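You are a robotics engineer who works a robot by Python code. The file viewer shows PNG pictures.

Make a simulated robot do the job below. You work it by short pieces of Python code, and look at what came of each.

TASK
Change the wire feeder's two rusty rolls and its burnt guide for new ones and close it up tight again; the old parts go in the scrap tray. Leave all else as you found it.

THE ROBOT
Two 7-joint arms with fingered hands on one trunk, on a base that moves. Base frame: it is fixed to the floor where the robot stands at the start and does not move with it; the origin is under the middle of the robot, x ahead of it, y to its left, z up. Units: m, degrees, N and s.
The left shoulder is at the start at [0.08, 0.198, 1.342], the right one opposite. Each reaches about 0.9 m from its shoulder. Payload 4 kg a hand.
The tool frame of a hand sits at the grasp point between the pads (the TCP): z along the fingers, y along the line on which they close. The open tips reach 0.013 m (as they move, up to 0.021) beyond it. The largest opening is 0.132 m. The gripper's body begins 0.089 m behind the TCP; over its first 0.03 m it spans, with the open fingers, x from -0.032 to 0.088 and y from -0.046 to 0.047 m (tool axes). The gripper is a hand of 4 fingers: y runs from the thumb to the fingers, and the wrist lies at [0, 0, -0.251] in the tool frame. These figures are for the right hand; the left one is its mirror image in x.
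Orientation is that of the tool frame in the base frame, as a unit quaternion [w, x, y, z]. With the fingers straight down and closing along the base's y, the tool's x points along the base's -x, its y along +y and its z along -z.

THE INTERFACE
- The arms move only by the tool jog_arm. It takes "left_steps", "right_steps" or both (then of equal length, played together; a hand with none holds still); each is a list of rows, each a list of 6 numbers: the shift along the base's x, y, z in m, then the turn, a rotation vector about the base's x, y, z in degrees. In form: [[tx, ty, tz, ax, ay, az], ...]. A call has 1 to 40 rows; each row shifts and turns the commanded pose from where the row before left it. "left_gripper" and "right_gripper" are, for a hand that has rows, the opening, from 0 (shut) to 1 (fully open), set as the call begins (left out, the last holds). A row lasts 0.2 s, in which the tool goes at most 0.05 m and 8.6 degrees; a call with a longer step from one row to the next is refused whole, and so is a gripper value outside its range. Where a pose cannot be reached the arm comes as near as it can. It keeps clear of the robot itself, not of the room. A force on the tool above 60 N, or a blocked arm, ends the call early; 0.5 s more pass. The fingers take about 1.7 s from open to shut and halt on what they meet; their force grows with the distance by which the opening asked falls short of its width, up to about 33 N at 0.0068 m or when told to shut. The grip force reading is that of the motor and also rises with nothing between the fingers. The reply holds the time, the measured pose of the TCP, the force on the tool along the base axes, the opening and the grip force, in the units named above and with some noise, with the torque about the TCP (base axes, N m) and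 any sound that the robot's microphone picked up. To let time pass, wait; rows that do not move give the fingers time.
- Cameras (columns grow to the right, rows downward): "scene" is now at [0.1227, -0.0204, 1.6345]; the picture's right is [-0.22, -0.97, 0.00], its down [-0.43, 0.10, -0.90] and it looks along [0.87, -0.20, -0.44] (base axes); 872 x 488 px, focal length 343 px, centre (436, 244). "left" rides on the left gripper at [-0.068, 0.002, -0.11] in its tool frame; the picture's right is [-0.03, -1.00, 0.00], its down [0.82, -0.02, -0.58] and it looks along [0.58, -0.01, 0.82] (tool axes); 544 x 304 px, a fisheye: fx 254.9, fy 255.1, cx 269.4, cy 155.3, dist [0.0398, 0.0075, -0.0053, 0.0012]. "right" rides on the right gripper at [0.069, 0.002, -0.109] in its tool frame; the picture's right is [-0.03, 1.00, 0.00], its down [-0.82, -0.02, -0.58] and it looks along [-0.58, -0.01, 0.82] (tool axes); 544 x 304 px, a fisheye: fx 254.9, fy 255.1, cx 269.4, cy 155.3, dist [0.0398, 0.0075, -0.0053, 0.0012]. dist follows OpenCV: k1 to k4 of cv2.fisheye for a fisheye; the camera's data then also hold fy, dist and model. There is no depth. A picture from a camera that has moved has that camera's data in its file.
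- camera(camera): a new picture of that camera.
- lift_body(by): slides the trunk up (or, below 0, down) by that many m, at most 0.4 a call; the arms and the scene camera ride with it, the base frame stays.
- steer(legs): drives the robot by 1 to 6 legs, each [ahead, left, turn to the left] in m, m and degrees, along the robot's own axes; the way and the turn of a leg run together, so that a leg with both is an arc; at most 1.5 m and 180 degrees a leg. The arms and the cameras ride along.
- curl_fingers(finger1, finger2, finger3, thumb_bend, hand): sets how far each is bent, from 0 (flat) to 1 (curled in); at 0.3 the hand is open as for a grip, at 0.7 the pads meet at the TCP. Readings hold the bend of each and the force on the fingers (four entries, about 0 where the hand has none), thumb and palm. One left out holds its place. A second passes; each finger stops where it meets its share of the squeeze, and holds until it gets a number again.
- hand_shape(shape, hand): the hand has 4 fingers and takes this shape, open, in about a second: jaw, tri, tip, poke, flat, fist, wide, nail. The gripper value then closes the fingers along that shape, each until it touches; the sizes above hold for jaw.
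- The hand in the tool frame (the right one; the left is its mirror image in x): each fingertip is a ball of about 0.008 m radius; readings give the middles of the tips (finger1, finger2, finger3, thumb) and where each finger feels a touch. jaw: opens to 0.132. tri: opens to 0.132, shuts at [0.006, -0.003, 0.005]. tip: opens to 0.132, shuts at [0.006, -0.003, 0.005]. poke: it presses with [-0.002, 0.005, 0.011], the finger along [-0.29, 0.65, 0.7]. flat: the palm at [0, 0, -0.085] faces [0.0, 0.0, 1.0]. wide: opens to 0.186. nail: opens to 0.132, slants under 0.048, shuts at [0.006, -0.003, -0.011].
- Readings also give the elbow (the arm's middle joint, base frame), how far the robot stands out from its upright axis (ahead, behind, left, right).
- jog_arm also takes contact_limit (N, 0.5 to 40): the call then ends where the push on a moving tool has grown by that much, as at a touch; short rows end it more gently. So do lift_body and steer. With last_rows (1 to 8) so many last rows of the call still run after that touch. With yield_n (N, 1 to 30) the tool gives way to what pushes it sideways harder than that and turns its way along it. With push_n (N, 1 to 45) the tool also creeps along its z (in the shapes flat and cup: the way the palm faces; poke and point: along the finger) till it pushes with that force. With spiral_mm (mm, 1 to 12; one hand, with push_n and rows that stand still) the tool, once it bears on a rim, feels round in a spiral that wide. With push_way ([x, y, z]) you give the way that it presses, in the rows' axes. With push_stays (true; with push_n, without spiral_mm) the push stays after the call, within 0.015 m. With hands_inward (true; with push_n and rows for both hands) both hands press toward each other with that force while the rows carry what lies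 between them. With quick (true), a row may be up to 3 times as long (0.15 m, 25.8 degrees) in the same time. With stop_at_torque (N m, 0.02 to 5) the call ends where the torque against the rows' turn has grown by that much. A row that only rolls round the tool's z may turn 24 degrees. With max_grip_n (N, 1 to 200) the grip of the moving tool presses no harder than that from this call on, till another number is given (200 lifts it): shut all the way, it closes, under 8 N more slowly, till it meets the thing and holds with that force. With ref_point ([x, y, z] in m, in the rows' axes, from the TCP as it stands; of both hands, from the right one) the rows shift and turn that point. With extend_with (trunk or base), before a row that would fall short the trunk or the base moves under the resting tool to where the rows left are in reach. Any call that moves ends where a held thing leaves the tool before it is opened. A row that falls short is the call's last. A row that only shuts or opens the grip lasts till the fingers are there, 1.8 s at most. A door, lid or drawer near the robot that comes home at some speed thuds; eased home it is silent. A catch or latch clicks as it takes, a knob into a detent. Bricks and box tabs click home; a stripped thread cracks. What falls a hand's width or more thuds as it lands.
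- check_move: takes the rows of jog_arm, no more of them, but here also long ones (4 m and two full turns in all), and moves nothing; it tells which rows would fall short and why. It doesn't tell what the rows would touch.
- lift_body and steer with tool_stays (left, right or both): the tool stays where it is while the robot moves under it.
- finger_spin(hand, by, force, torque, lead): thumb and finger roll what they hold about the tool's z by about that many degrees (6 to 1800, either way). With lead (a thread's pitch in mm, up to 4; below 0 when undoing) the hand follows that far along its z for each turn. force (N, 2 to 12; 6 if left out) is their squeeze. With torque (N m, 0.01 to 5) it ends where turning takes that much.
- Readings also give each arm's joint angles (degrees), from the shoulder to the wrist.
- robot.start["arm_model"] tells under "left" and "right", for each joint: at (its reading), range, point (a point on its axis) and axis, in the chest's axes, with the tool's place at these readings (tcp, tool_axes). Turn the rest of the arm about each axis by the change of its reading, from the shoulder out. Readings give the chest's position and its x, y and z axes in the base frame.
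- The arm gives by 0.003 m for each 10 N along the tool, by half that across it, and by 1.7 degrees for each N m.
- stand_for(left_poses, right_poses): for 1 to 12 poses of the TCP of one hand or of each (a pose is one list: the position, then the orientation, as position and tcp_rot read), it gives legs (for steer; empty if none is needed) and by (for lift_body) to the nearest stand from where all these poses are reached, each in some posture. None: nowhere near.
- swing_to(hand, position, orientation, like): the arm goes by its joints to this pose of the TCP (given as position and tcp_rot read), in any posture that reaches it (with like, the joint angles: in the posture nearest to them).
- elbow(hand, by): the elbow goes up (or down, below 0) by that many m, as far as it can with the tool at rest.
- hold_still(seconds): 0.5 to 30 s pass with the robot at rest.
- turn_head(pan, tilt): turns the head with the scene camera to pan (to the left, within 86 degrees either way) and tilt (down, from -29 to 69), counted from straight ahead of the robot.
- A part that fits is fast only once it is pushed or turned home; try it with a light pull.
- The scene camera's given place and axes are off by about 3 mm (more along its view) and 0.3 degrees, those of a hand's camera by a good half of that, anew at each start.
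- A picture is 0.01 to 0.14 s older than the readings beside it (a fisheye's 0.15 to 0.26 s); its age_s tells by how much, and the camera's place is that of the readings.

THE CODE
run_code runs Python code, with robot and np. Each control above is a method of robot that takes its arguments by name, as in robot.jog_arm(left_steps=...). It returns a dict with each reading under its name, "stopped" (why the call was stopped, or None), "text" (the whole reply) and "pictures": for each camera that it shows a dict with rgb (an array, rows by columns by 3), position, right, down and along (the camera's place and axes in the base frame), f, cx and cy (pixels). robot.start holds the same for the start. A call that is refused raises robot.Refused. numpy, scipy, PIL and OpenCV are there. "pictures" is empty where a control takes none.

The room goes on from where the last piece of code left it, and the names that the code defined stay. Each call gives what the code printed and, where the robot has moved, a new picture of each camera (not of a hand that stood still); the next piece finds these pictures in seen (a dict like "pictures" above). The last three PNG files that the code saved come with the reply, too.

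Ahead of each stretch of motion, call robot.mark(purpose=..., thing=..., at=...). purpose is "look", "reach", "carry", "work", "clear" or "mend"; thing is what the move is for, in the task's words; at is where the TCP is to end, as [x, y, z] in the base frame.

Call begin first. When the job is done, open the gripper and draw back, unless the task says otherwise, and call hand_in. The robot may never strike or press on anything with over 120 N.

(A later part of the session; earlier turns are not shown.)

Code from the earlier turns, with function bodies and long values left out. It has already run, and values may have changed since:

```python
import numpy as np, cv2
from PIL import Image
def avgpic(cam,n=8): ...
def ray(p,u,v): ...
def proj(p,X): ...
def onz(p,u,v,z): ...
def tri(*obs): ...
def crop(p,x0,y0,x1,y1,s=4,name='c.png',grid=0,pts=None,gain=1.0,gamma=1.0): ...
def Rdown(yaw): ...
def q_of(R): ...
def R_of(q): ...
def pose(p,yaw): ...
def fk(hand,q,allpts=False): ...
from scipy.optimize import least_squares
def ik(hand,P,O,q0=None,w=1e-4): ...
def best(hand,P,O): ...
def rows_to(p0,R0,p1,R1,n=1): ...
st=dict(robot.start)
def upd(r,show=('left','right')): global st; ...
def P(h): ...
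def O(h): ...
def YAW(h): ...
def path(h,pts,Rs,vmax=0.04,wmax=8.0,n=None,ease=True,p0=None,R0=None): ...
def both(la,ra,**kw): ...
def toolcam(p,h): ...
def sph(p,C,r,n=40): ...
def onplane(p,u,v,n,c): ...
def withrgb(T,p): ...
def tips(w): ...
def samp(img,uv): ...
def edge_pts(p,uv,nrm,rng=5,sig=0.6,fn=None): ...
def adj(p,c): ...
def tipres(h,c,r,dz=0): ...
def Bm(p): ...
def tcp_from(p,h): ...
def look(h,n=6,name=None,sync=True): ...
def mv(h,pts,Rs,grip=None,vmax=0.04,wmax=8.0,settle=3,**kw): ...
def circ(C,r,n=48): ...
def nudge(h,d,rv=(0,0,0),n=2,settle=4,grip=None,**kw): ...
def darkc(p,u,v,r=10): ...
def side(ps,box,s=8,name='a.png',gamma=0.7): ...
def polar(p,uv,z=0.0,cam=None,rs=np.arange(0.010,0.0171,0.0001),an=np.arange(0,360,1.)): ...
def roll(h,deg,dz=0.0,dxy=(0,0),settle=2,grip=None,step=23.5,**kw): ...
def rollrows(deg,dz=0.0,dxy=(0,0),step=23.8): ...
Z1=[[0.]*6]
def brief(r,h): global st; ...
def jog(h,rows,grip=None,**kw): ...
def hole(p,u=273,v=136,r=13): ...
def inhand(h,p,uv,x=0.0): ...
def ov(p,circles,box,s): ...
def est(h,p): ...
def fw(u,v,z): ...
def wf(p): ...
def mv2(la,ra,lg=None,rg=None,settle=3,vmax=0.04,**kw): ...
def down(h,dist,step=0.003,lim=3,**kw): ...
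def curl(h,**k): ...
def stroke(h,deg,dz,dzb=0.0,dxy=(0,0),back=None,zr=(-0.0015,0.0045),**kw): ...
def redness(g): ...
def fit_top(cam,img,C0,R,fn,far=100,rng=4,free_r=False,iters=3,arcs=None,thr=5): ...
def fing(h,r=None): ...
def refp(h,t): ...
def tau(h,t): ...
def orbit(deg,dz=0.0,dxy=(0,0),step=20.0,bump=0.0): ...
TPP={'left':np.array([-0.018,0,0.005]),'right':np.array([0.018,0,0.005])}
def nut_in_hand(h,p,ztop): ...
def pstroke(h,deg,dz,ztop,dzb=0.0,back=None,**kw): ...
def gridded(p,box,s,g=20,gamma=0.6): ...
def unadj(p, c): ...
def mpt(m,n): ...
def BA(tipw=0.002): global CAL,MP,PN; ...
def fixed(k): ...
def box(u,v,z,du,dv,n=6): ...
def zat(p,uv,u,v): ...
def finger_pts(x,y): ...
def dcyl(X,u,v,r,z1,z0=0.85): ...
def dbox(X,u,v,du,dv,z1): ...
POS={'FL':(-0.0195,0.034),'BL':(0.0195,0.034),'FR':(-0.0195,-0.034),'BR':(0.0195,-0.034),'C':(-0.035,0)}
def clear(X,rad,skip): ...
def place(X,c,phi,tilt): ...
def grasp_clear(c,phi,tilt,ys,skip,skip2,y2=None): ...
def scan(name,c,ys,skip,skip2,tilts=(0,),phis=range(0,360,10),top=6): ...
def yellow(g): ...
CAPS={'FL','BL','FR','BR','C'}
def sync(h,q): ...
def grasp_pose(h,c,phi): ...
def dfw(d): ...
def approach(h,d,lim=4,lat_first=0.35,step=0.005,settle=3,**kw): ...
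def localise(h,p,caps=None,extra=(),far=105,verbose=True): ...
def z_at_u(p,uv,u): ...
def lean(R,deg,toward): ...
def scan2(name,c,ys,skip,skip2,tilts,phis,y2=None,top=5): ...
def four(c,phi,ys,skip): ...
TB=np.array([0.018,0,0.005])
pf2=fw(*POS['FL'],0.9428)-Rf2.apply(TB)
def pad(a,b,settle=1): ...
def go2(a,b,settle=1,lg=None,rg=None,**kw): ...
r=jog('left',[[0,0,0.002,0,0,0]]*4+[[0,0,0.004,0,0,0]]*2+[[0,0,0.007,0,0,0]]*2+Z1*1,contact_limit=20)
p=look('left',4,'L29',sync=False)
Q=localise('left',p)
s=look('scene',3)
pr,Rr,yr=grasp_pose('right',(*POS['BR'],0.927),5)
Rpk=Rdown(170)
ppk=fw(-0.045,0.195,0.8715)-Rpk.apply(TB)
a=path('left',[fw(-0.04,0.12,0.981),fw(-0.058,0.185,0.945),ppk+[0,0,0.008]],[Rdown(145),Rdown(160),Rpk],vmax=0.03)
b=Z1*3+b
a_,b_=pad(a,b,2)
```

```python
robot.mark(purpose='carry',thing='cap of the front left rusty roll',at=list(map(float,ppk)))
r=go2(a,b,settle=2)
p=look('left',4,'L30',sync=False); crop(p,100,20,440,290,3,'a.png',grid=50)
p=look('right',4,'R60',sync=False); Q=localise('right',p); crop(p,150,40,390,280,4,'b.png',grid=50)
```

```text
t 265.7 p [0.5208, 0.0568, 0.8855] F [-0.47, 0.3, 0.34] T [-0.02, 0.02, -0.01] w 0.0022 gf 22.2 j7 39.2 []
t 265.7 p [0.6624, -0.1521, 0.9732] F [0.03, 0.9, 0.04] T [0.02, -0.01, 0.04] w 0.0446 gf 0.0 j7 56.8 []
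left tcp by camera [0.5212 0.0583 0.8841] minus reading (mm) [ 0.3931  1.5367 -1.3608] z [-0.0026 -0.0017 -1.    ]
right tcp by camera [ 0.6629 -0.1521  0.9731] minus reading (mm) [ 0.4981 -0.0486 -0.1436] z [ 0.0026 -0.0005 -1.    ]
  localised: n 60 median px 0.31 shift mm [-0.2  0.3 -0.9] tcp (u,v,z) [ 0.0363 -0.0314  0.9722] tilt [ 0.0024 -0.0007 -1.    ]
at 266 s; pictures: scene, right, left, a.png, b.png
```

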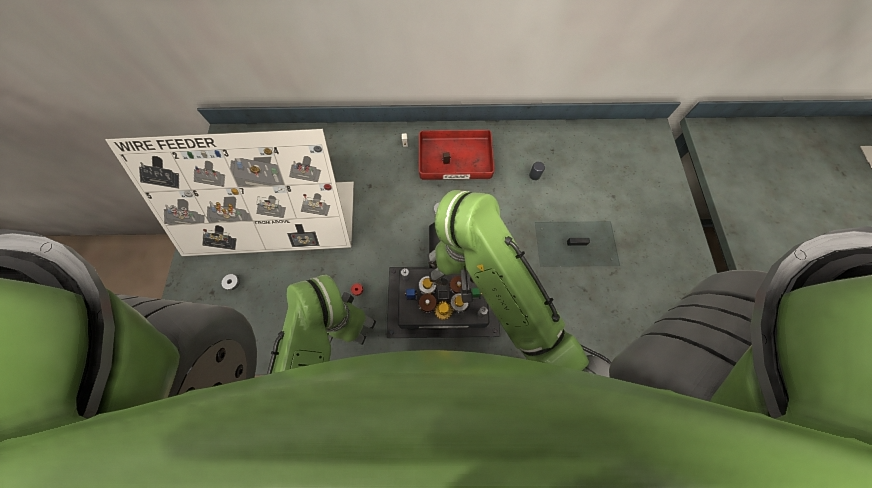

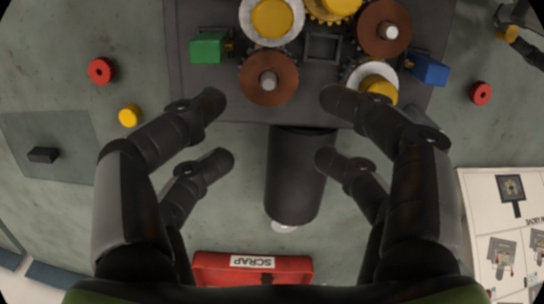

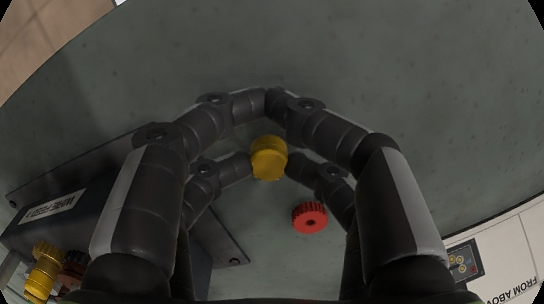

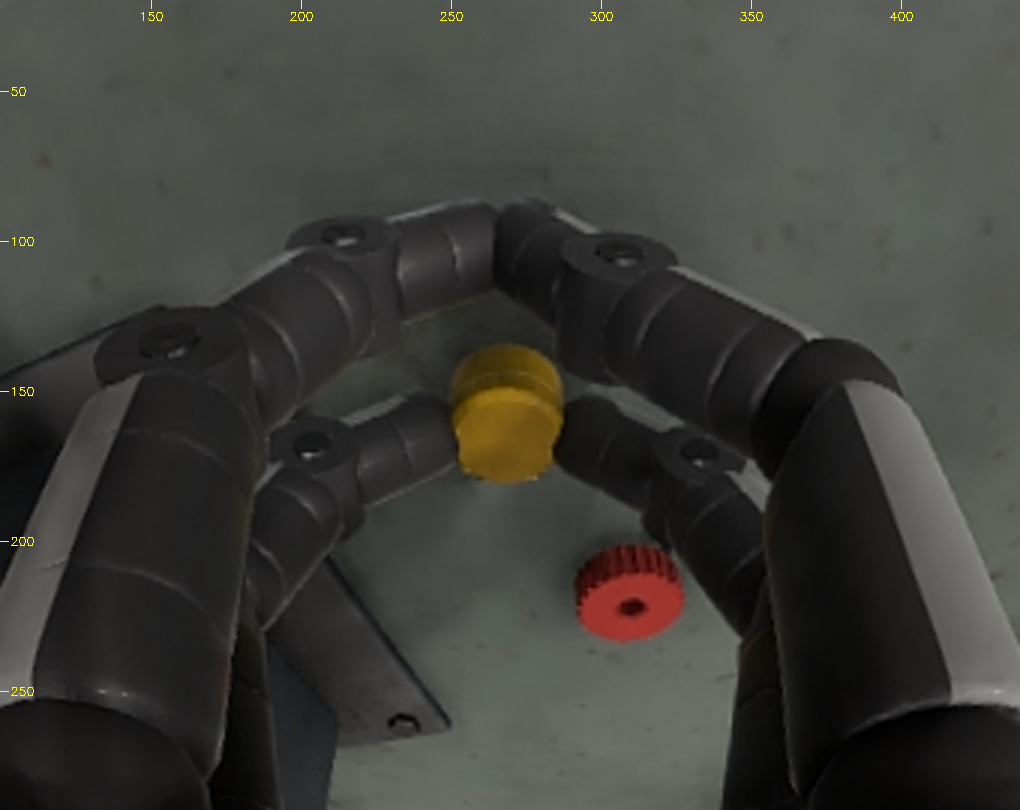

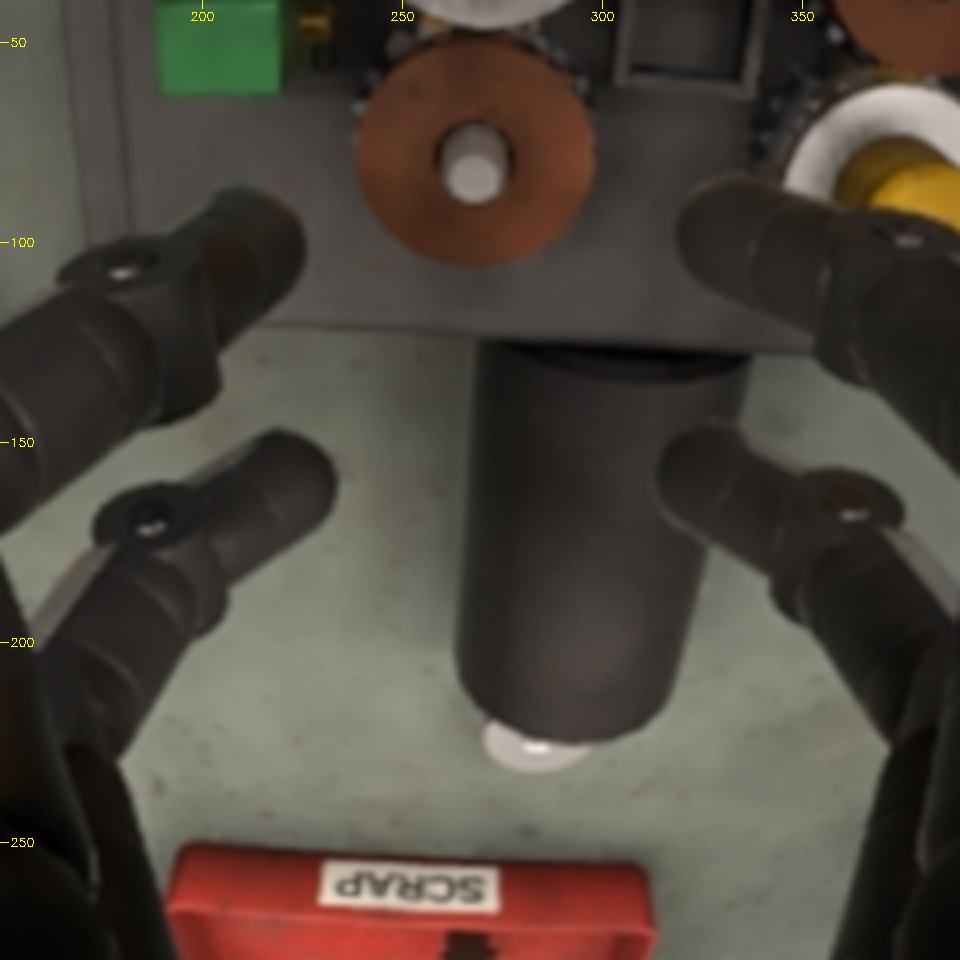

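```python
QR=Q
r=jog('left',[[0,0,-0.005,0,0,0]]*2+[[0,0,-0.003,0,0,0]]*2+[[0,0,-0.002,0,0,0]]*5,contact_limit=2.5); fing('left',r)
p=look('left',4,'L31',sync=False); crop(p,150,60,390,280,4,'a.png',grid=50)
```

```text
t 267.5 p [0.5232, 0.0578, 0.8676] F [-0.2, -0.7, 0.7] T [0.0, -0.01, 0.02] w 0.0021 gf 22.1 j7 40.8 ["stopped in row 6 (left hand): the force on the tool changed by as much as was asked; the commanded pose now lies on the row's line, as far along as the tool got"]
    [[-0.018, 0.0073, 0.0051], [0.018, 0.0145, 0.0046], [0.0183, -0.0163, 0.0044], [-0.0192, -0.0025, 0.0055]] [0.0, 20.2, 19.8, 0.0, 0.0, 0.0] ['left_touch: [-, [0.017, 0.0105, 0.0038], [0.0183, -0.0104, 0.0038], -]']
left tcp by camera [0.5242 0.0591 0.8669] minus reading (mm) [ 0.952   1.27   -0.7408] z [-0.0038 -0.0014 -1.    ]
at 268 s; pictures: scene, left, a.png
```

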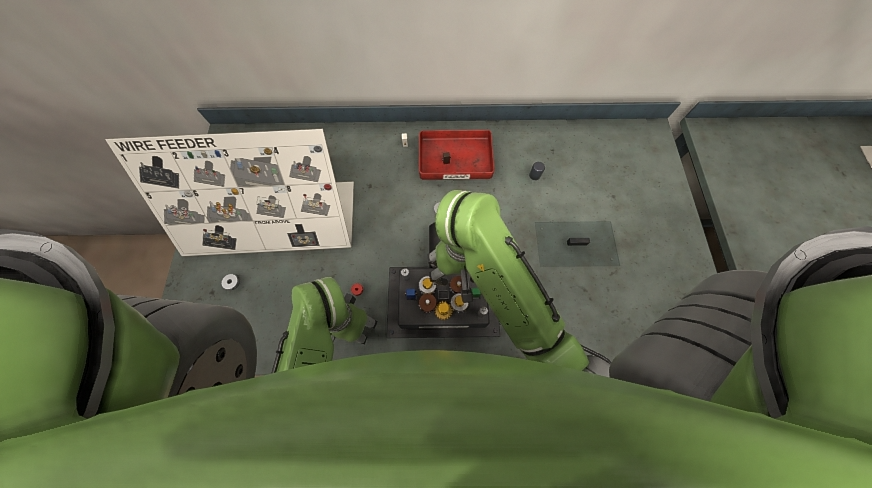

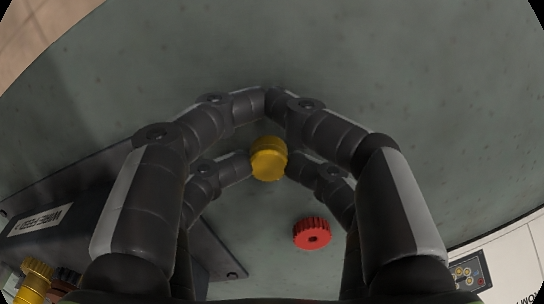

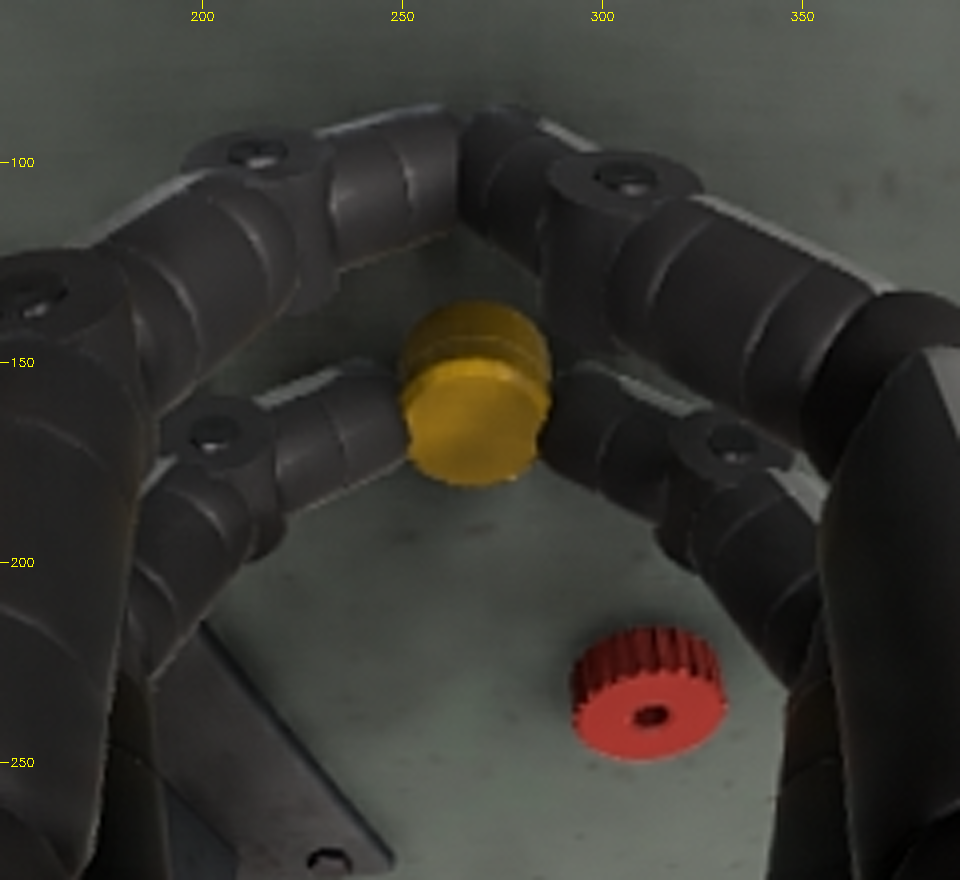

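```python
CFL_POSE=(est('left',p).copy(),O('left')); print(wf(CFL_POSE[0]+CFL_POSE[1].apply(TB)))
sk={'capFL','guide','tubeguide','capBR','rollFL'}
for zc in (0.927,0.928):
  for t in (0,15,25,30,35,40,45,50):
    scan2('FL z%.3f t%d'%(zc,t),(*POS['FL'],zc),(0.025,0.030),sk|{'gearFL','pinFL'},sk-{'rollFL'},(t,),range(0,360,4),top=3)
```

```text
[-0.0435  0.1949  0.8622]
FL z0.927 t0 [(184, 0, -1.0, 'capC', -1.5, 'capC'), (180, 0, -3.3, 'capC', 0.4, 'gearC'), (188, 0, 0.4, 'gearC', -3.8, 'capC')]
FL z0.927 t15 [(180, 15, -2.8, 'capC', -2.5, 'capC'), (184, 15, -0.7, 'capC', -4.6, 'capC'), (176, 15, -4.8, 'capC', -0.6, 'capC')]
FL z0.927 t25 [(180, 25, -5.0, 'blue', -4.2, 'capC'), (184, 25, -2.6, 'blue', -6.4, 'capC'), (124, 25, -6.5, 'rollBL', -5.2, 'blue')]
FL z0.927 t30 [(180, 30, -6.9, 'blue', -4.7, 'capC'), (184, 30, -4.6, 'blue', -7.0, 'capC'), (124, 30, -7.4, 'capC', -4.5, 'blue')]
FL z0.927 t35 [(184, 35, -6.6, 'blue', -6.8, 'capC'), (8, 35, -7.8, 'capC', -7.9, 'capBL'), (12, 35, -5.3, 'capC', -7.9, 'capBL')]
FL z0.927 t40 [(16, 40, -4.0, 'capC', -5.4, 'capBL'), (20, 40, -1.7, 'capC', -5.4, 'capBL'), (24, 40, -1.4, 'capFR', -5.4, 'capBL')]
FL z0.927 t45 [(20, 45, -2.5, 'capC', -3.0, 'capBL'), (32, 45, -2.9, 'capFR', -3.0, 'capBL'), (36, 45, -1.4, 'capFR', -3.0, 'capBL')]
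FL z0.927 t50 [(48, 50, -0.9, 'rollBL', -0.9, 'capBL'), (204, 50, 0.9, 'blue', -0.9, 'capC'), (208, 50, 3.0, 'sockguide', -0.9, 'capC')]
FL z0.928 t0 [(184, 0, -1.0, 'capC', -1.4, 'capC'), (180, 0, -3.3, 'capC', 0.8, 'capC'), (188, 0, 1.3, 'capC', -3.8, 'capC')]
FL z0.928 t15 [(180, 15, -2.8, 'capC', -2.1, 'capC'), (184, 15, -0.7, 'capC', -4.5, 'capC'), (176, 15, -4.8, 'capC', 0.1, 'capC')]
FL z0.928 t25 [(180, 25, -4.3, 'blue', -4.0, 'capC'), (184, 25, -2.1, 'blue', -6.0, 'capC'), (124, 25, -6.5, 'rollBL', -4.6, 'blue')]
FL z0.928 t30 [(180, 30, -5.9, 'blue', -4.4, 'capC'), (184, 30, -4.1, 'blue', -6.5, 'capC'), (60, 30, -7.1, 'rollBL', -6.9, 'capBL')]
FL z0.928 t35 [(184, 35, -6.1, 'blue', -6.3, 'capC'), (12, 35, -5.3, 'capC', -6.9, 'capBL'), (16, 35, -2.8, 'capC', -6.9, 'capBL')]
FL z0.928 t40 [(16, 40, -3.8, 'capC', -4.4, 'capBL'), (20, 40, -1.5, 'capC', -4.4, 'capBL'), (24, 40, -1.0, 'capFR', -4.4, 'capBL')]
FL z0.928 t45 [(36, 45, -0.8, 'capFR', -2.0, 'capBL'), (40, 45, 1.1, 'capFR', -2.0, 'capBL'), (44, 45, 1.1, 'rollBL', -2.0, 'capBL')]
FL z0.928 t50 [(204, 50, 1.3, 'blue', 0.1, 'capC'), (208, 50, 4.0, 'sockguide', 0.1, 'capC'), (212, 50, 2.2, 'rollBL', 0.1, 'capC')]
at 268 s; pictures: none, as the robot has not moved
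```

```python
Q=QR
C,R_,sd,n=fit_top(Q,Q['rgb'],fw(*POS['BR'],0.9306),0.019,redness,far=150,free_r=True); print(wf(C),R_,sd,n)
C,R_,sd,n=fit_top(Q,Q['rgb'],fw(*POS['BR'],0.9306),0.019,redness,far=100,free_r=True); print(wf(C),R_,sd,n)
print(st['right_fingertips'])
d=pr-Q['tcp']; print(d)
n=8; s_=np.linspace(0,1,n+1); X=np.c_[np.outer(np.clip(s_/0.35,0,1),d[:2]),s_*d[2]]
rows=[list(map(float,np.r_[a,0,0,0])) for a in np.diff(X,axis=0)]+Z1*2
robot.mark(purpose='reach',thing='back right rusty roll',at=list(map(float,pr)))
r=robot.jog_arm(right_steps=rows,left_steps=Z1*len(rows),left_gripper=0.26,contact_limit=4); brief(r,'left'); brief(r,'right'); fing('right',r); fing('left',r)
p=look('right',4,'R61',sync=False); Q=localise('right',p); crop(p,150,30,390,270,4,'b.png',grid=50)
```

```text
[ 0.0191 -0.0345  0.9306] 0.018816069322999434 0.3095949517561807 151
[ 0.0193 -0.0344  0.9306] 0.018668805753921307 0.1720072620309123 101
[[0.0179, 0.0309, 0.0053], [-0.0175, 0.0294, 0.0048], [-0.0181, -0.0304, 0.0053], [0.0185, -0.0307, 0.0046]]
[ 0.0014 -0.0008 -0.0402]
t 269.8 p [0.5232, 0.058, 0.8673] F [0.49, -0.2, 0.56] T [0.01, -0.01, 0.01] w 0.0339 gf 0.1 j7 40.7 []
t 269.8 p [0.6638, -0.1531, 0.9329] F [-0.07, -0.39, 0.02] T [-0.01, 0.02, -0.02] w 0.0446 gf 0.1 j7 64.7 []
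    [[0.0179, 0.0309, 0.0053], [-0.0175, 0.0294, 0.0048], [-0.0181, -0.0304, 0.0053], [0.0185, -0.0307, 0.0046]] [0.0, 0.1, 0.0, 0.0, 0.0, 0.0] []
    [[-0.0185, 0.0248, 0.0047], [0.0179, 0.0256, 0.005], [0.0185, -0.0245, 0.0051], [-0.0182, -0.0253, 0.0044]] [0.1, 0.1, 0.0, 0.0, 0.1, 0.0] []
right tcp by camera [ 0.6645 -0.1528  0.9329] minus reading (mm) [ 0.6709  0.3376 -0.0159] z [ 0.0028  0.0005 -1.    ]
  localised: n 70 median px 0.32 shift mm [ 0.1 -0.8  1.6] tcp (u,v,z) [ 0.0378 -0.0335  0.9345] tilt [ 0.0029  0.0002 -1.    ]
at 270 s; pictures: scene, right, left, b.png
```

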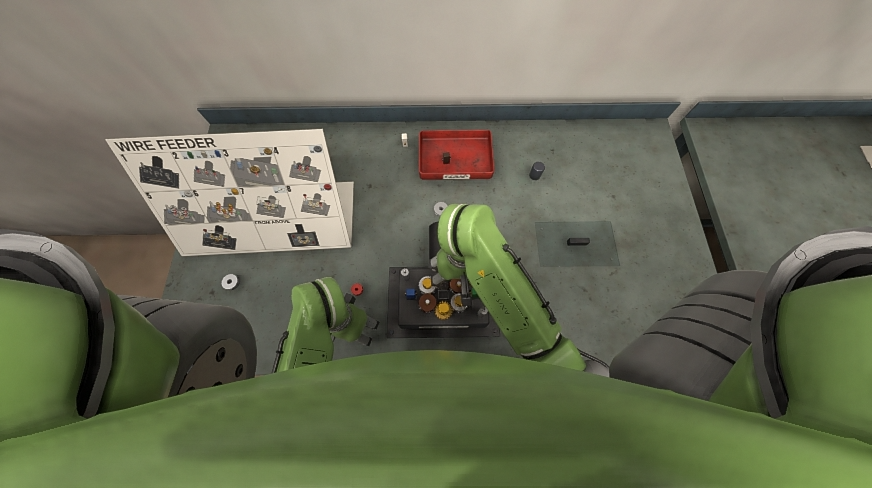

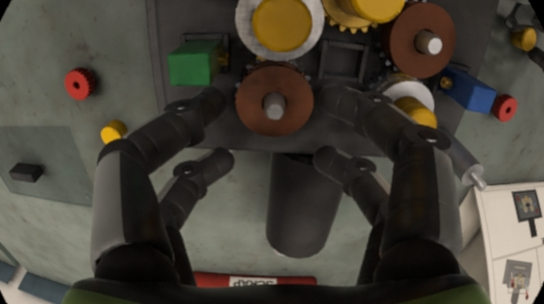

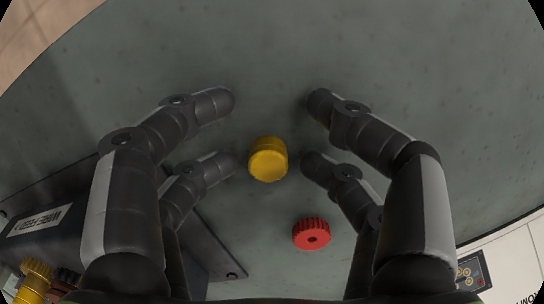

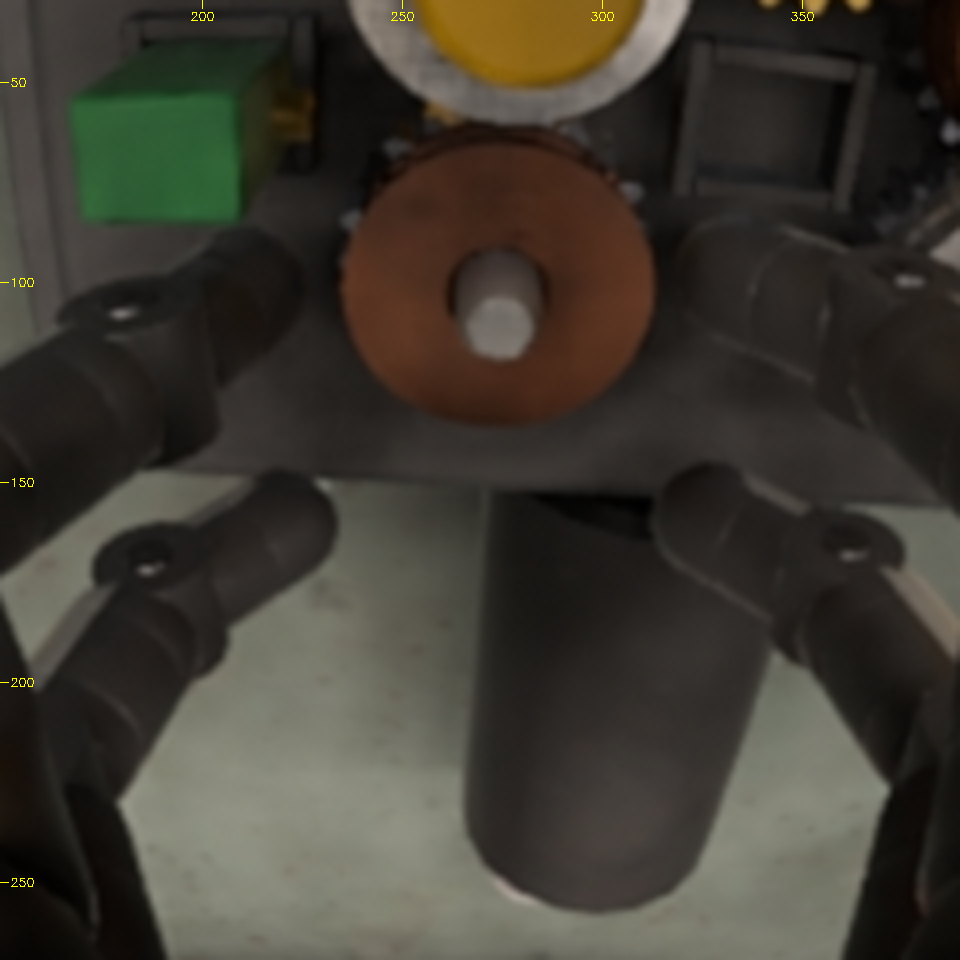

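```python
C,R_,sd,n=fit_top(Q,Q['rgb'],fw(*POS['BR'],0.9306),0.0187,redness,far=100); print(wf(C),R_,sd,n)
d=dfw([-0.0003,0.0008,-0.002])
r=jog('right',[list(map(float,np.r_[d,0,0,0]))]+Z1*6,grip=0.0); fing('right',r)
p=look('right',4,'R62',sync=False); Q=localise('right',p); R62=Q; crop(p,150,30,390,270,4,'b.png',grid=50)
```

```text
[ 0.0165 -0.0341  0.9376] 0.0187 0.2137249453271849 101
t 271.6 p [0.6643, -0.151, 0.9296] F [-0.28, -0.11, 0.18] T [-0.01, 0.01, 0.01] w 0.0207 gf 15.1 j7 65.2 []
    [[0.0176, 0.0251, 0.0059], [-0.0184, 0.0082, 0.0061], [-0.018, -0.0059, 0.0058], [0.0173, -0.0269, 0.0059]] [0.6, 0.0, 0.0, 0.0, 0.7, 0.0] ['right_touch: [[0.018, 0.0167, 0.0059], -, -, [0.0189, -0.019, 0.0057]]']
right tcp by camera [ 0.6641 -0.1518  0.9325] minus reading (mm) [-0.2362 -0.761   2.8575] z [ 0.0009  0.0004 -1.    ]
  localised: n 76 median px 0.28 shift mm [-0.1 -0.2  1.7] tcp (u,v,z) [ 0.0375 -0.0318  0.9341] tilt [ 0.0009  0.0004 -1.    ]
at 272 s; pictures: scene, right, b.png
```

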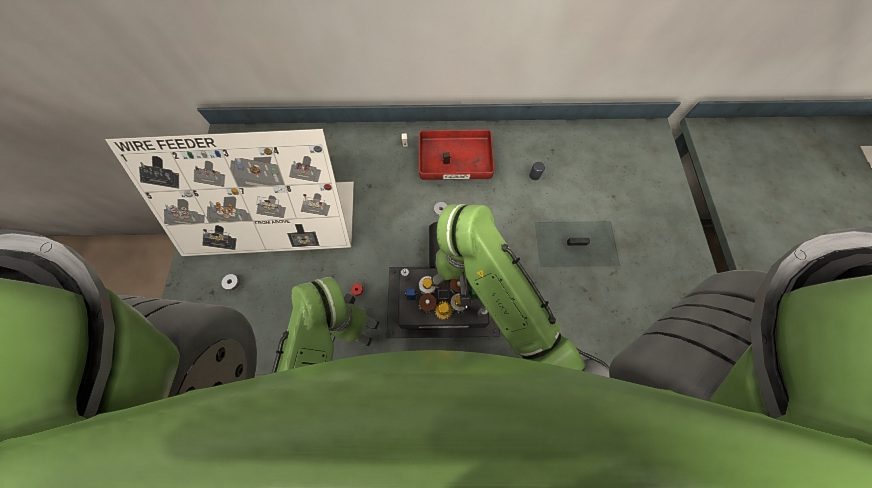

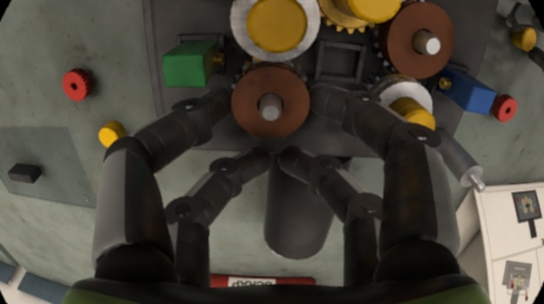

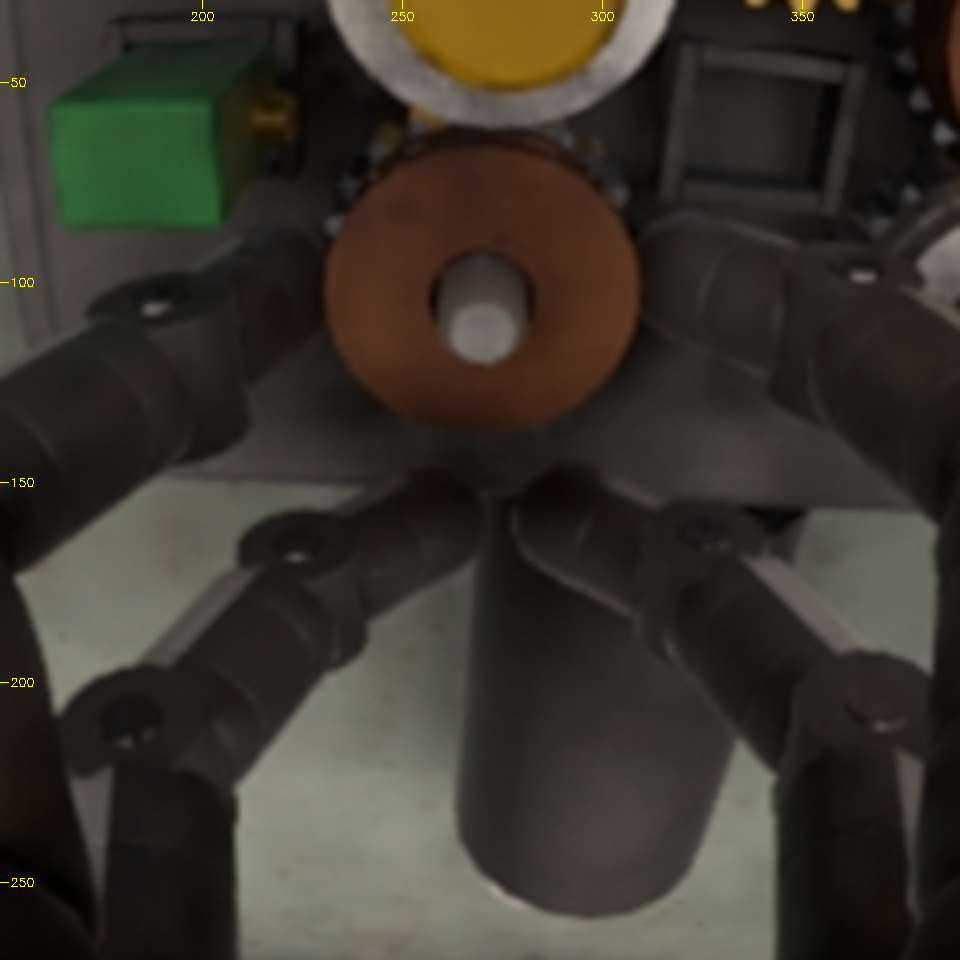

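```python
def rim_rays(q,C,R,fn,far=100,rng=4,thr=5):
    away=C[:2]-q['position'][:2]; a0=np.arctan2(away[1],away[0]); an=a0+np.radians(np.arange(-far,far+1,2.0)); D=np.c_[np.cos(an),np.sin(an),0*an]
    uv=proj(q,C+R*D); n=proj(q,C+(R+1e-4)*D)-uv; n/=np.linalg.norm(n,axis=1)[:,None]
    e,s=edge_pts(q,uv,n,rng,fn=(lambda g:-fn(g)) if fn else None); m=s>thr
    return q['position'],np.array([ray(q,*a)[1] for a in e[m]])
def fit_multi(qs,C0,R0,fn,far=140):
    x=np.r_[C0,R0]
    for rng in (7,3,2.5):
        obs=[rim_rays(q,x[:3],x[3],fn,far,rng) for q in qs]
        def res(x):
            out=[]
            for o,rays in obs:
                X=o+rays*((x[2]-o[2])/rays[:,2])[:,None]; out.append((np.hypot(X[:,0]-x[0],X[:,1]-x[1])-x[3])/0.0003)
            return np.concatenate(out)
        s=least_squares(res,x,loss='soft_l1',x_scale=0.001); x=s.x
    return x,np.std(s.fun)*0.3
x,sd=fit_multi([QR,R62],fw(*POS['BR'],0.934),0.018,redness,110); print(wf(x[:3]),x[3],sd)
for q in (QR,R62):
    for z in (0.9306,0.934,0.938):
        C,R_,sd,n=fit_top(q,q['rgb'],fw(*POS['BR'],z),0.0187,redness,far=110,free_r=True,rng=7); print(z,wf(C),R_,sd)
im=np.hstack([ov(q,[(proj(q,circ(x[:3],x[3])),(0,255,255)),(proj(q,circ(fw(*POS['BR'],0.9306),0.019)),(255,0,0)),(proj(q,circ(fw(*POS['FR'],0.9468),0.011)),(255,0,255))],(200,0,350,150),5) for q in (QR,R62)]); Image.fromarray(im).save('a.png')
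```

```text
[ 0.0137 -0.0345  0.9463] 0.01700404741458903 0.30377919456881763
0.9306 [ 0.0194 -0.0345  0.9306] 0.018643013958569692 0.19338411922458545
0.934 [ 0.0182 -0.0345  0.934 ] 0.018212000920733565 0.19132759073171865
0.938 [ 0.0169 -0.0346  0.938 ] 0.01773431047529962 0.18129870082002222
0.9306 [ 0.0202 -0.034   0.9306] 0.01999285846076713 0.27076683614278585
0.934 [ 0.0187 -0.0341  0.934 ] 0.019393829193500536 0.2636635561203072
0.938 [ 0.017  -0.0342  0.938 ] 0.018692582754499098 0.25432748200403493
at 272 s; pictures: a.png
```

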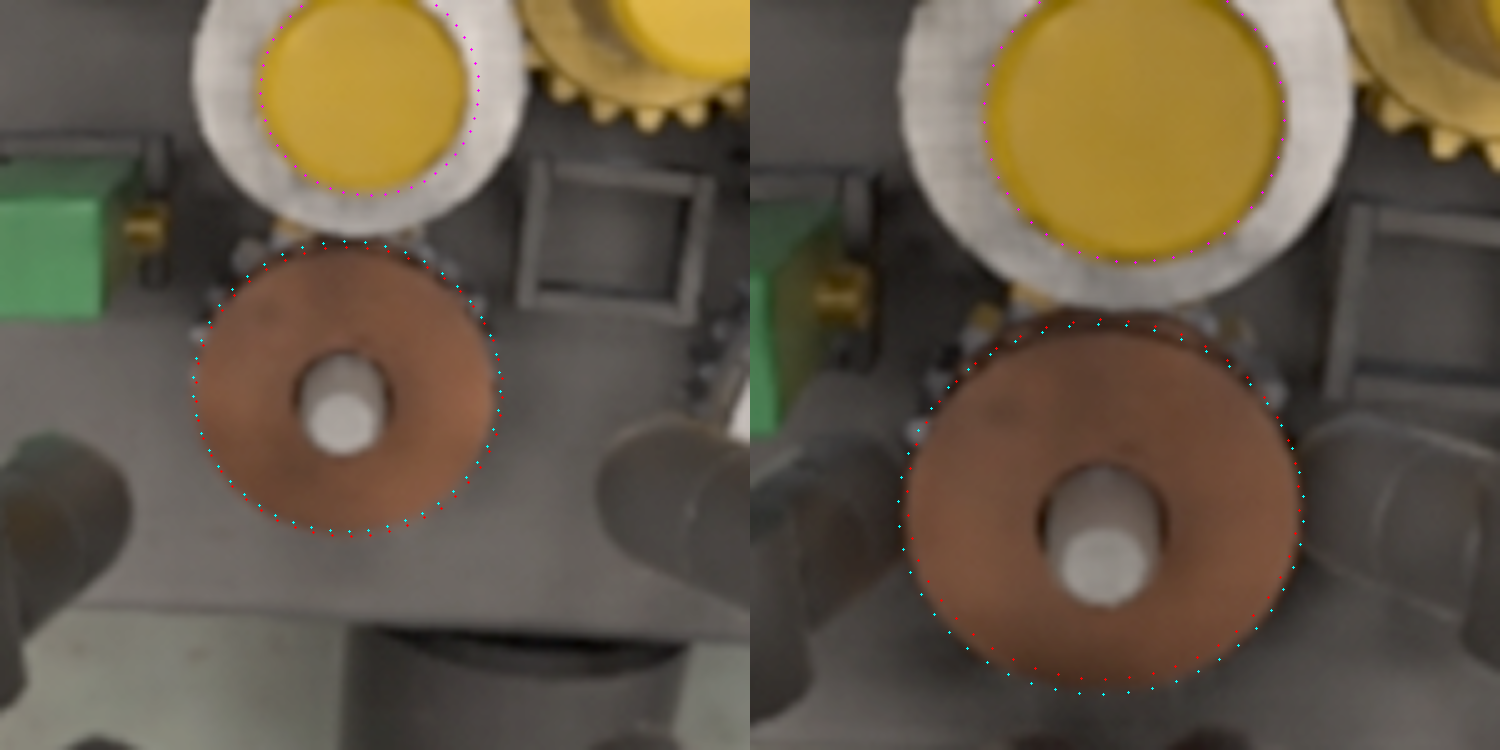

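```python
r=jog('right',Z1*3); fing('right',r)
ff=st['right_finger forces']
if min(ff[0],ff[4])>8:
    p=look('right',3,'R63',sync=False); R63=localise('right',p); BR_SEAT=(R63['tcp'].copy(),P('right').copy(),R63['R'])
    robot.mark(purpose='carry',thing='back right rusty roll',at=list(map(float,pr+[0,0,0.04])))
    r=jog('right',[[0,0,0.003,0,0,0]]*2+[[0,0,0.005,0,0,0]]*6+Z1,contact_limit=10); fing('right',r)
    p=look('right',4,'R64',sync=False); R64=localise('right',p); crop(p,150,0,390,240,4,'b.png',grid=50)
```

```text
t 272.3 p [0.6636, -0.1519, 0.9301] F [-0.06, -0.1, -0.01] T [-0.01, -0.03, 0.0] w 0.0216 gf 21.5 j7 65.4 []
    [[0.0181, 0.0219, 0.0049], [-0.0178, 0.0052, 0.0042], [-0.0182, -0.004, 0.0036], [0.0177, -0.0239, 0.0054]] [20.9, 0.0, 0.0, 0.1, 20.7, 0.0] ['right_touch: [[0.0184, 0.0176, 0.0052], -, -, [0.0189, -0.0187, 0.005]]']
right tcp by camera [ 0.6638 -0.1513  0.9303] minus reading (mm) [0.1674 0.5982 0.2302] z [ 0.0015  0.0023 -1.    ]
  localised: n 56 median px 0.26 shift mm [ 0.8 -0.8  0.4] tcp (u,v,z) [ 0.0381 -0.032   0.9308] tilt [ 0.0019  0.0018 -1.    ]
t 274.3 p [0.6643, -0.1521, 0.967] F [0.3, -0.1, 0.1] T [-0.03, -0.05, 0.01] w 0.0215 gf 21.7 j7 57.3 []
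    [[0.0181, 0.0219, 0.0049], [-0.0178, 0.0052, 0.0042], [-0.0182, -0.004, 0.0036], [0.0177, -0.0239, 0.0054]] [20.5, 0.1, 0.1, 0.0, 20.7, 0.0] ['right_touch: [[0.0185, 0.0185, 0.0044], -, -, [0.0194, -0.0181, 0.0043]]']
right tcp by camera [ 0.6653 -0.1533  0.9666] minus reading (mm) [ 1.0074 -1.2366 -0.4206] z [ 0.0029 -0.0002 -1.    ]
  localised: n 66 median px 0.21 shift mm [-0.4  0.2 -1. ] tcp (u,v,z) [ 0.0382 -0.0331  0.9656] tilt [ 0.0025 -0.0005 -1.    ]
at 274 s; pictures: scene, right, b.png
```

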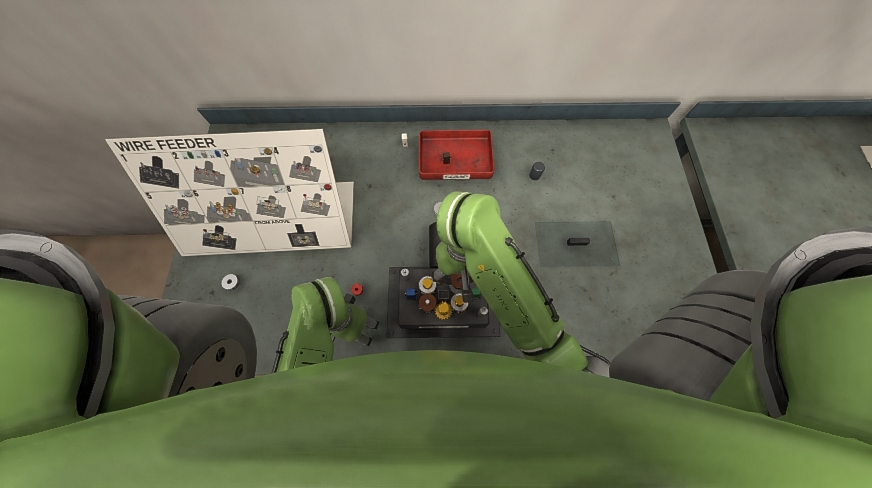

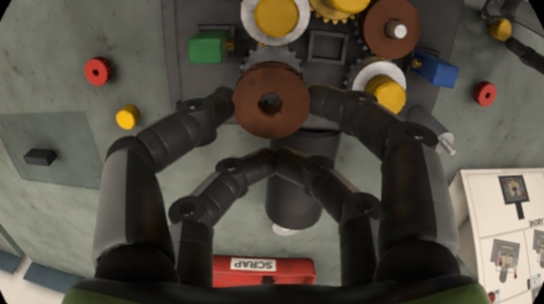

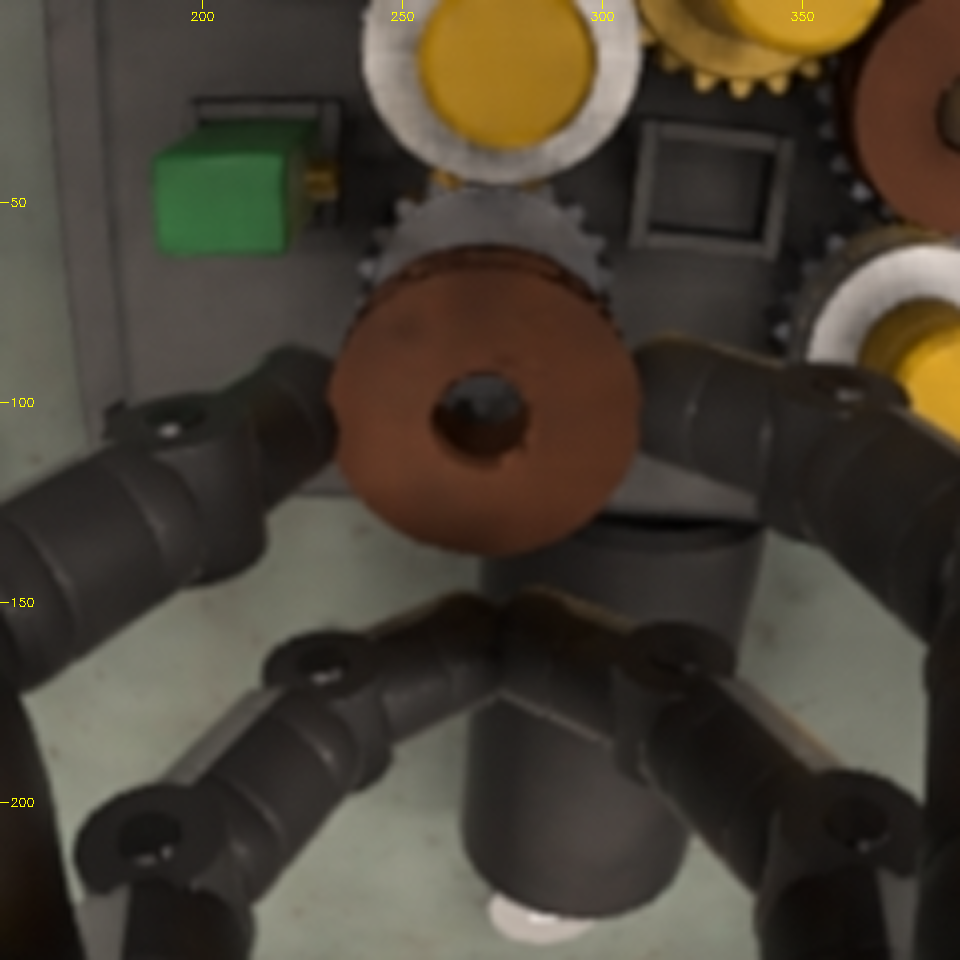

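```python
sync('right',R64)
for ln in (0,6,10,14,18):
  for yw in (16,25):
    Rt=lean(Rdown(yw),ln,10); pt=fw(0.378,-0.09,0.864)-Rt.apply(TPP['right'])
    b=path('right',[fw(0.2,-0.06,0.965),fw(0.36,-0.085,0.925),pt],[lean(Rdown(yw),ln*0.5,10),Rt,Rt],vmax=0.04)
    print(ln,yw,robot.check_move(right_steps=b)['text'][:150])
pl,Rl,yl=grasp_pose('left',(*POS['FL'],0.926),32); print(wf(pl),yl)
for phi in range(16,52,4): print(phi,grasp_clear((*POS['FL'],0.926),phi,0,(0.025,0.031),sk|{'gearFL','pinFL','rollBR'},sk|{'rollBR'},(0.074,-0.074)))
```

```text
0 16 every row is in reach
right fingertips at the last pose, as now bent (base frame): [[1.002, -0.122, 0.865], [1.042, -0.129, 0.866], [1.044, -0.137, 0.
0 25 every row is in reach
right fingertips at the last pose, as now bent (base frame): [[0.999, -0.123, 0.865], [1.039, -0.123, 0.866], [1.043, -0.132, 0.
6 16 every row is in reach
right fingertips at the last pose, as now bent (base frame): [[1.002, -0.122, 0.865], [1.041, -0.129, 0.87], [1.044, -0.137, 0.8
6 25 every row is in reach
right fingertips at the last pose, as now bent (base frame): [[0.999, -0.123, 0.865], [1.039, -0.124, 0.87], [1.042, -0.132, 0.8
10 16 every row is in reach
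right fingertips at the last pose, as now bent (base frame): [[1.002, -0.122, 0.866], [1.041, -0.129, 0.873], [1.043, -0.137, 0.
10 25 every row is in reach
right fingertips at the last pose, as now bent (base frame): [[0.999, -0.123, 0.865], [1.038, -0.124, 0.872], [1.042, -0.132, 0.
14 16 every row is in reach
right fingertips at the last pose, as now bent (base frame): [[1.002, -0.122, 0.866], [1.04, -0.129, 0.875], [1.043, -0.138, 0.8
14 25 every row is in reach
right fingertips at the last pose, as now bent (base frame): [[0.999, -0.123, 0.865], [1.037, -0.124, 0.875], [1.041, -0.132, 0.
18 16 every row is in reach
right fingertips at the last pose, as now bent (base frame): [[1.002, -0.122, 0.866], [1.04, -0.129, 0.877], [1.042, -0.138, 0.8
18 25 every row is in reach
right fingertips at the last pose, as now bent (base frame): [[0.999, -0.123, 0.865], [1.037, -0.124, 0.877], [1.041, -0.132, 0.
[-0.0042  0.0435  0.931 ] 222.94005567767059
16 ((0.0006138853845167429, 'gearC'), (-0.000599999999999927, 'gearBR'))
20 ((0.001683444563547942, 'gearC'), (-7.372933957998547e-05, 'gearBR'))
24 ((0.0020000000000000087, 'sockguide'), (0.0031283956654504508, 'gearBR'))
28 ((0.0020000000000000087, 'sockguide'), (0.007632803979132654, 'gearBR'))
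32 ((0.0020000000000000087, 'sockguide'), (0.008000000000000014, 'deck'))
36 ((0.0020000000000000087, 'sockguide'), (0.008000000000000014, 'deck'))
40 ((0.0020000000000000087, 'sockguide'), (0.008000000000000014, 'deck'))
44 ((0.0010567414914315829, 'rollBL'), (0.008000000000000014, 'deck'))
48 ((-0.0008598370501018276, 'rollBL'), (0.008000000000000014, 'deck'))
at 274 s; pictures: scene
```

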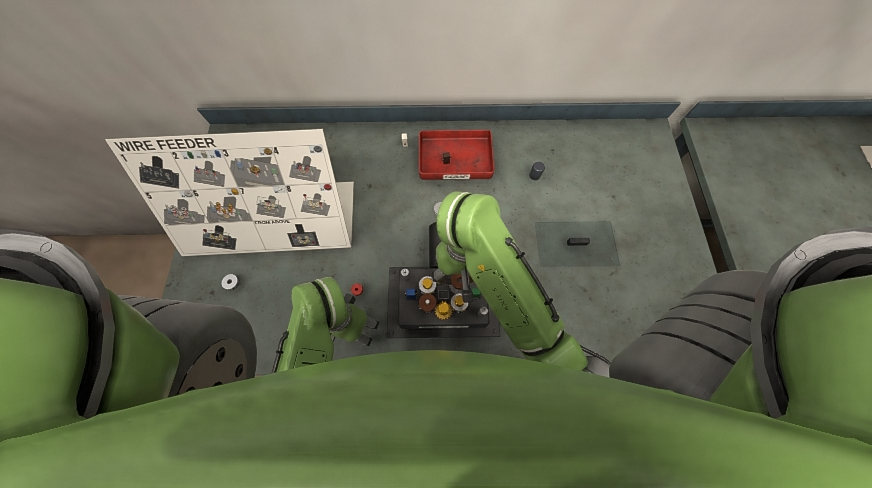

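```python
s=look('scene',3); print(wf(onz(s,446,158,0.86)))
Rt=lean(Rdown(16),6,10); pt=fw(0.382,-0.083,0.862)-Rt.apply(TPP['right'])
b=path('right',[fw(0.2,-0.06,0.965),fw(0.375,-0.08,0.93),pt+[0,0,0.018]],[lean(Rdown(16),3,10),Rt,Rt],vmax=0.04)
a=path('left',[P('left')+[0,0,0.035],fw(-0.05,0.17,0.975),pl+[0,0,0.045]],[O('left'),Rdown(188),Rl],vmax=0.03)
print(len(a),len(b))
robot.mark(purpose='carry',thing='back right rusty roll',at=list(map(float,pt)))
r=go2(a,b,settle=2,lg=0.35)
p=look('right',4,'R65',sync=False); crop(p,100,0,440,240,3,'b.png',grid=50); R65=p
p=look('left',4,'L32',sync=False); L32=localise('left',p); crop(p,100,0,440,240,3,'a.png',grid=50)
```

```text
[ 0.3946 -0.0176  0.86  ]
11 12
t 277.3 p [0.6106, -0.0857, 0.9784] F [0.17, -0.11, 0.5] T [0.03, 0.03, -0.01] w 0.0453 gf 0.1 j7 104.4 []
t 277.3 p [1.0302, -0.1318, 0.8875] F [0.76, -0.12, -1.84] T [-0.02, -0.05, 0.0] w 0.0215 gf 21.9 j7 67.5 []
right tcp by camera [ 1.0308 -0.1314  0.8868] minus reading (mm) [ 0.6136  0.4379 -0.6681] z [ 0.0979  0.0353 -0.9946]
left tcp by camera [ 0.61   -0.086   0.9771] minus reading (mm) [-0.6049 -0.2554 -1.2567] z [-0.0013  0.0002 -1.    ]
  localised: n 110 median px 0.40 shift mm [ 0.4 -0.3 -0.3] tcp (u,v,z) [-0.0026  0.0429  0.9768] tilt [-0.001   0.0001 -1.    ]
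at 277 s; pictures: scene, right, left, b.png, a.png
```

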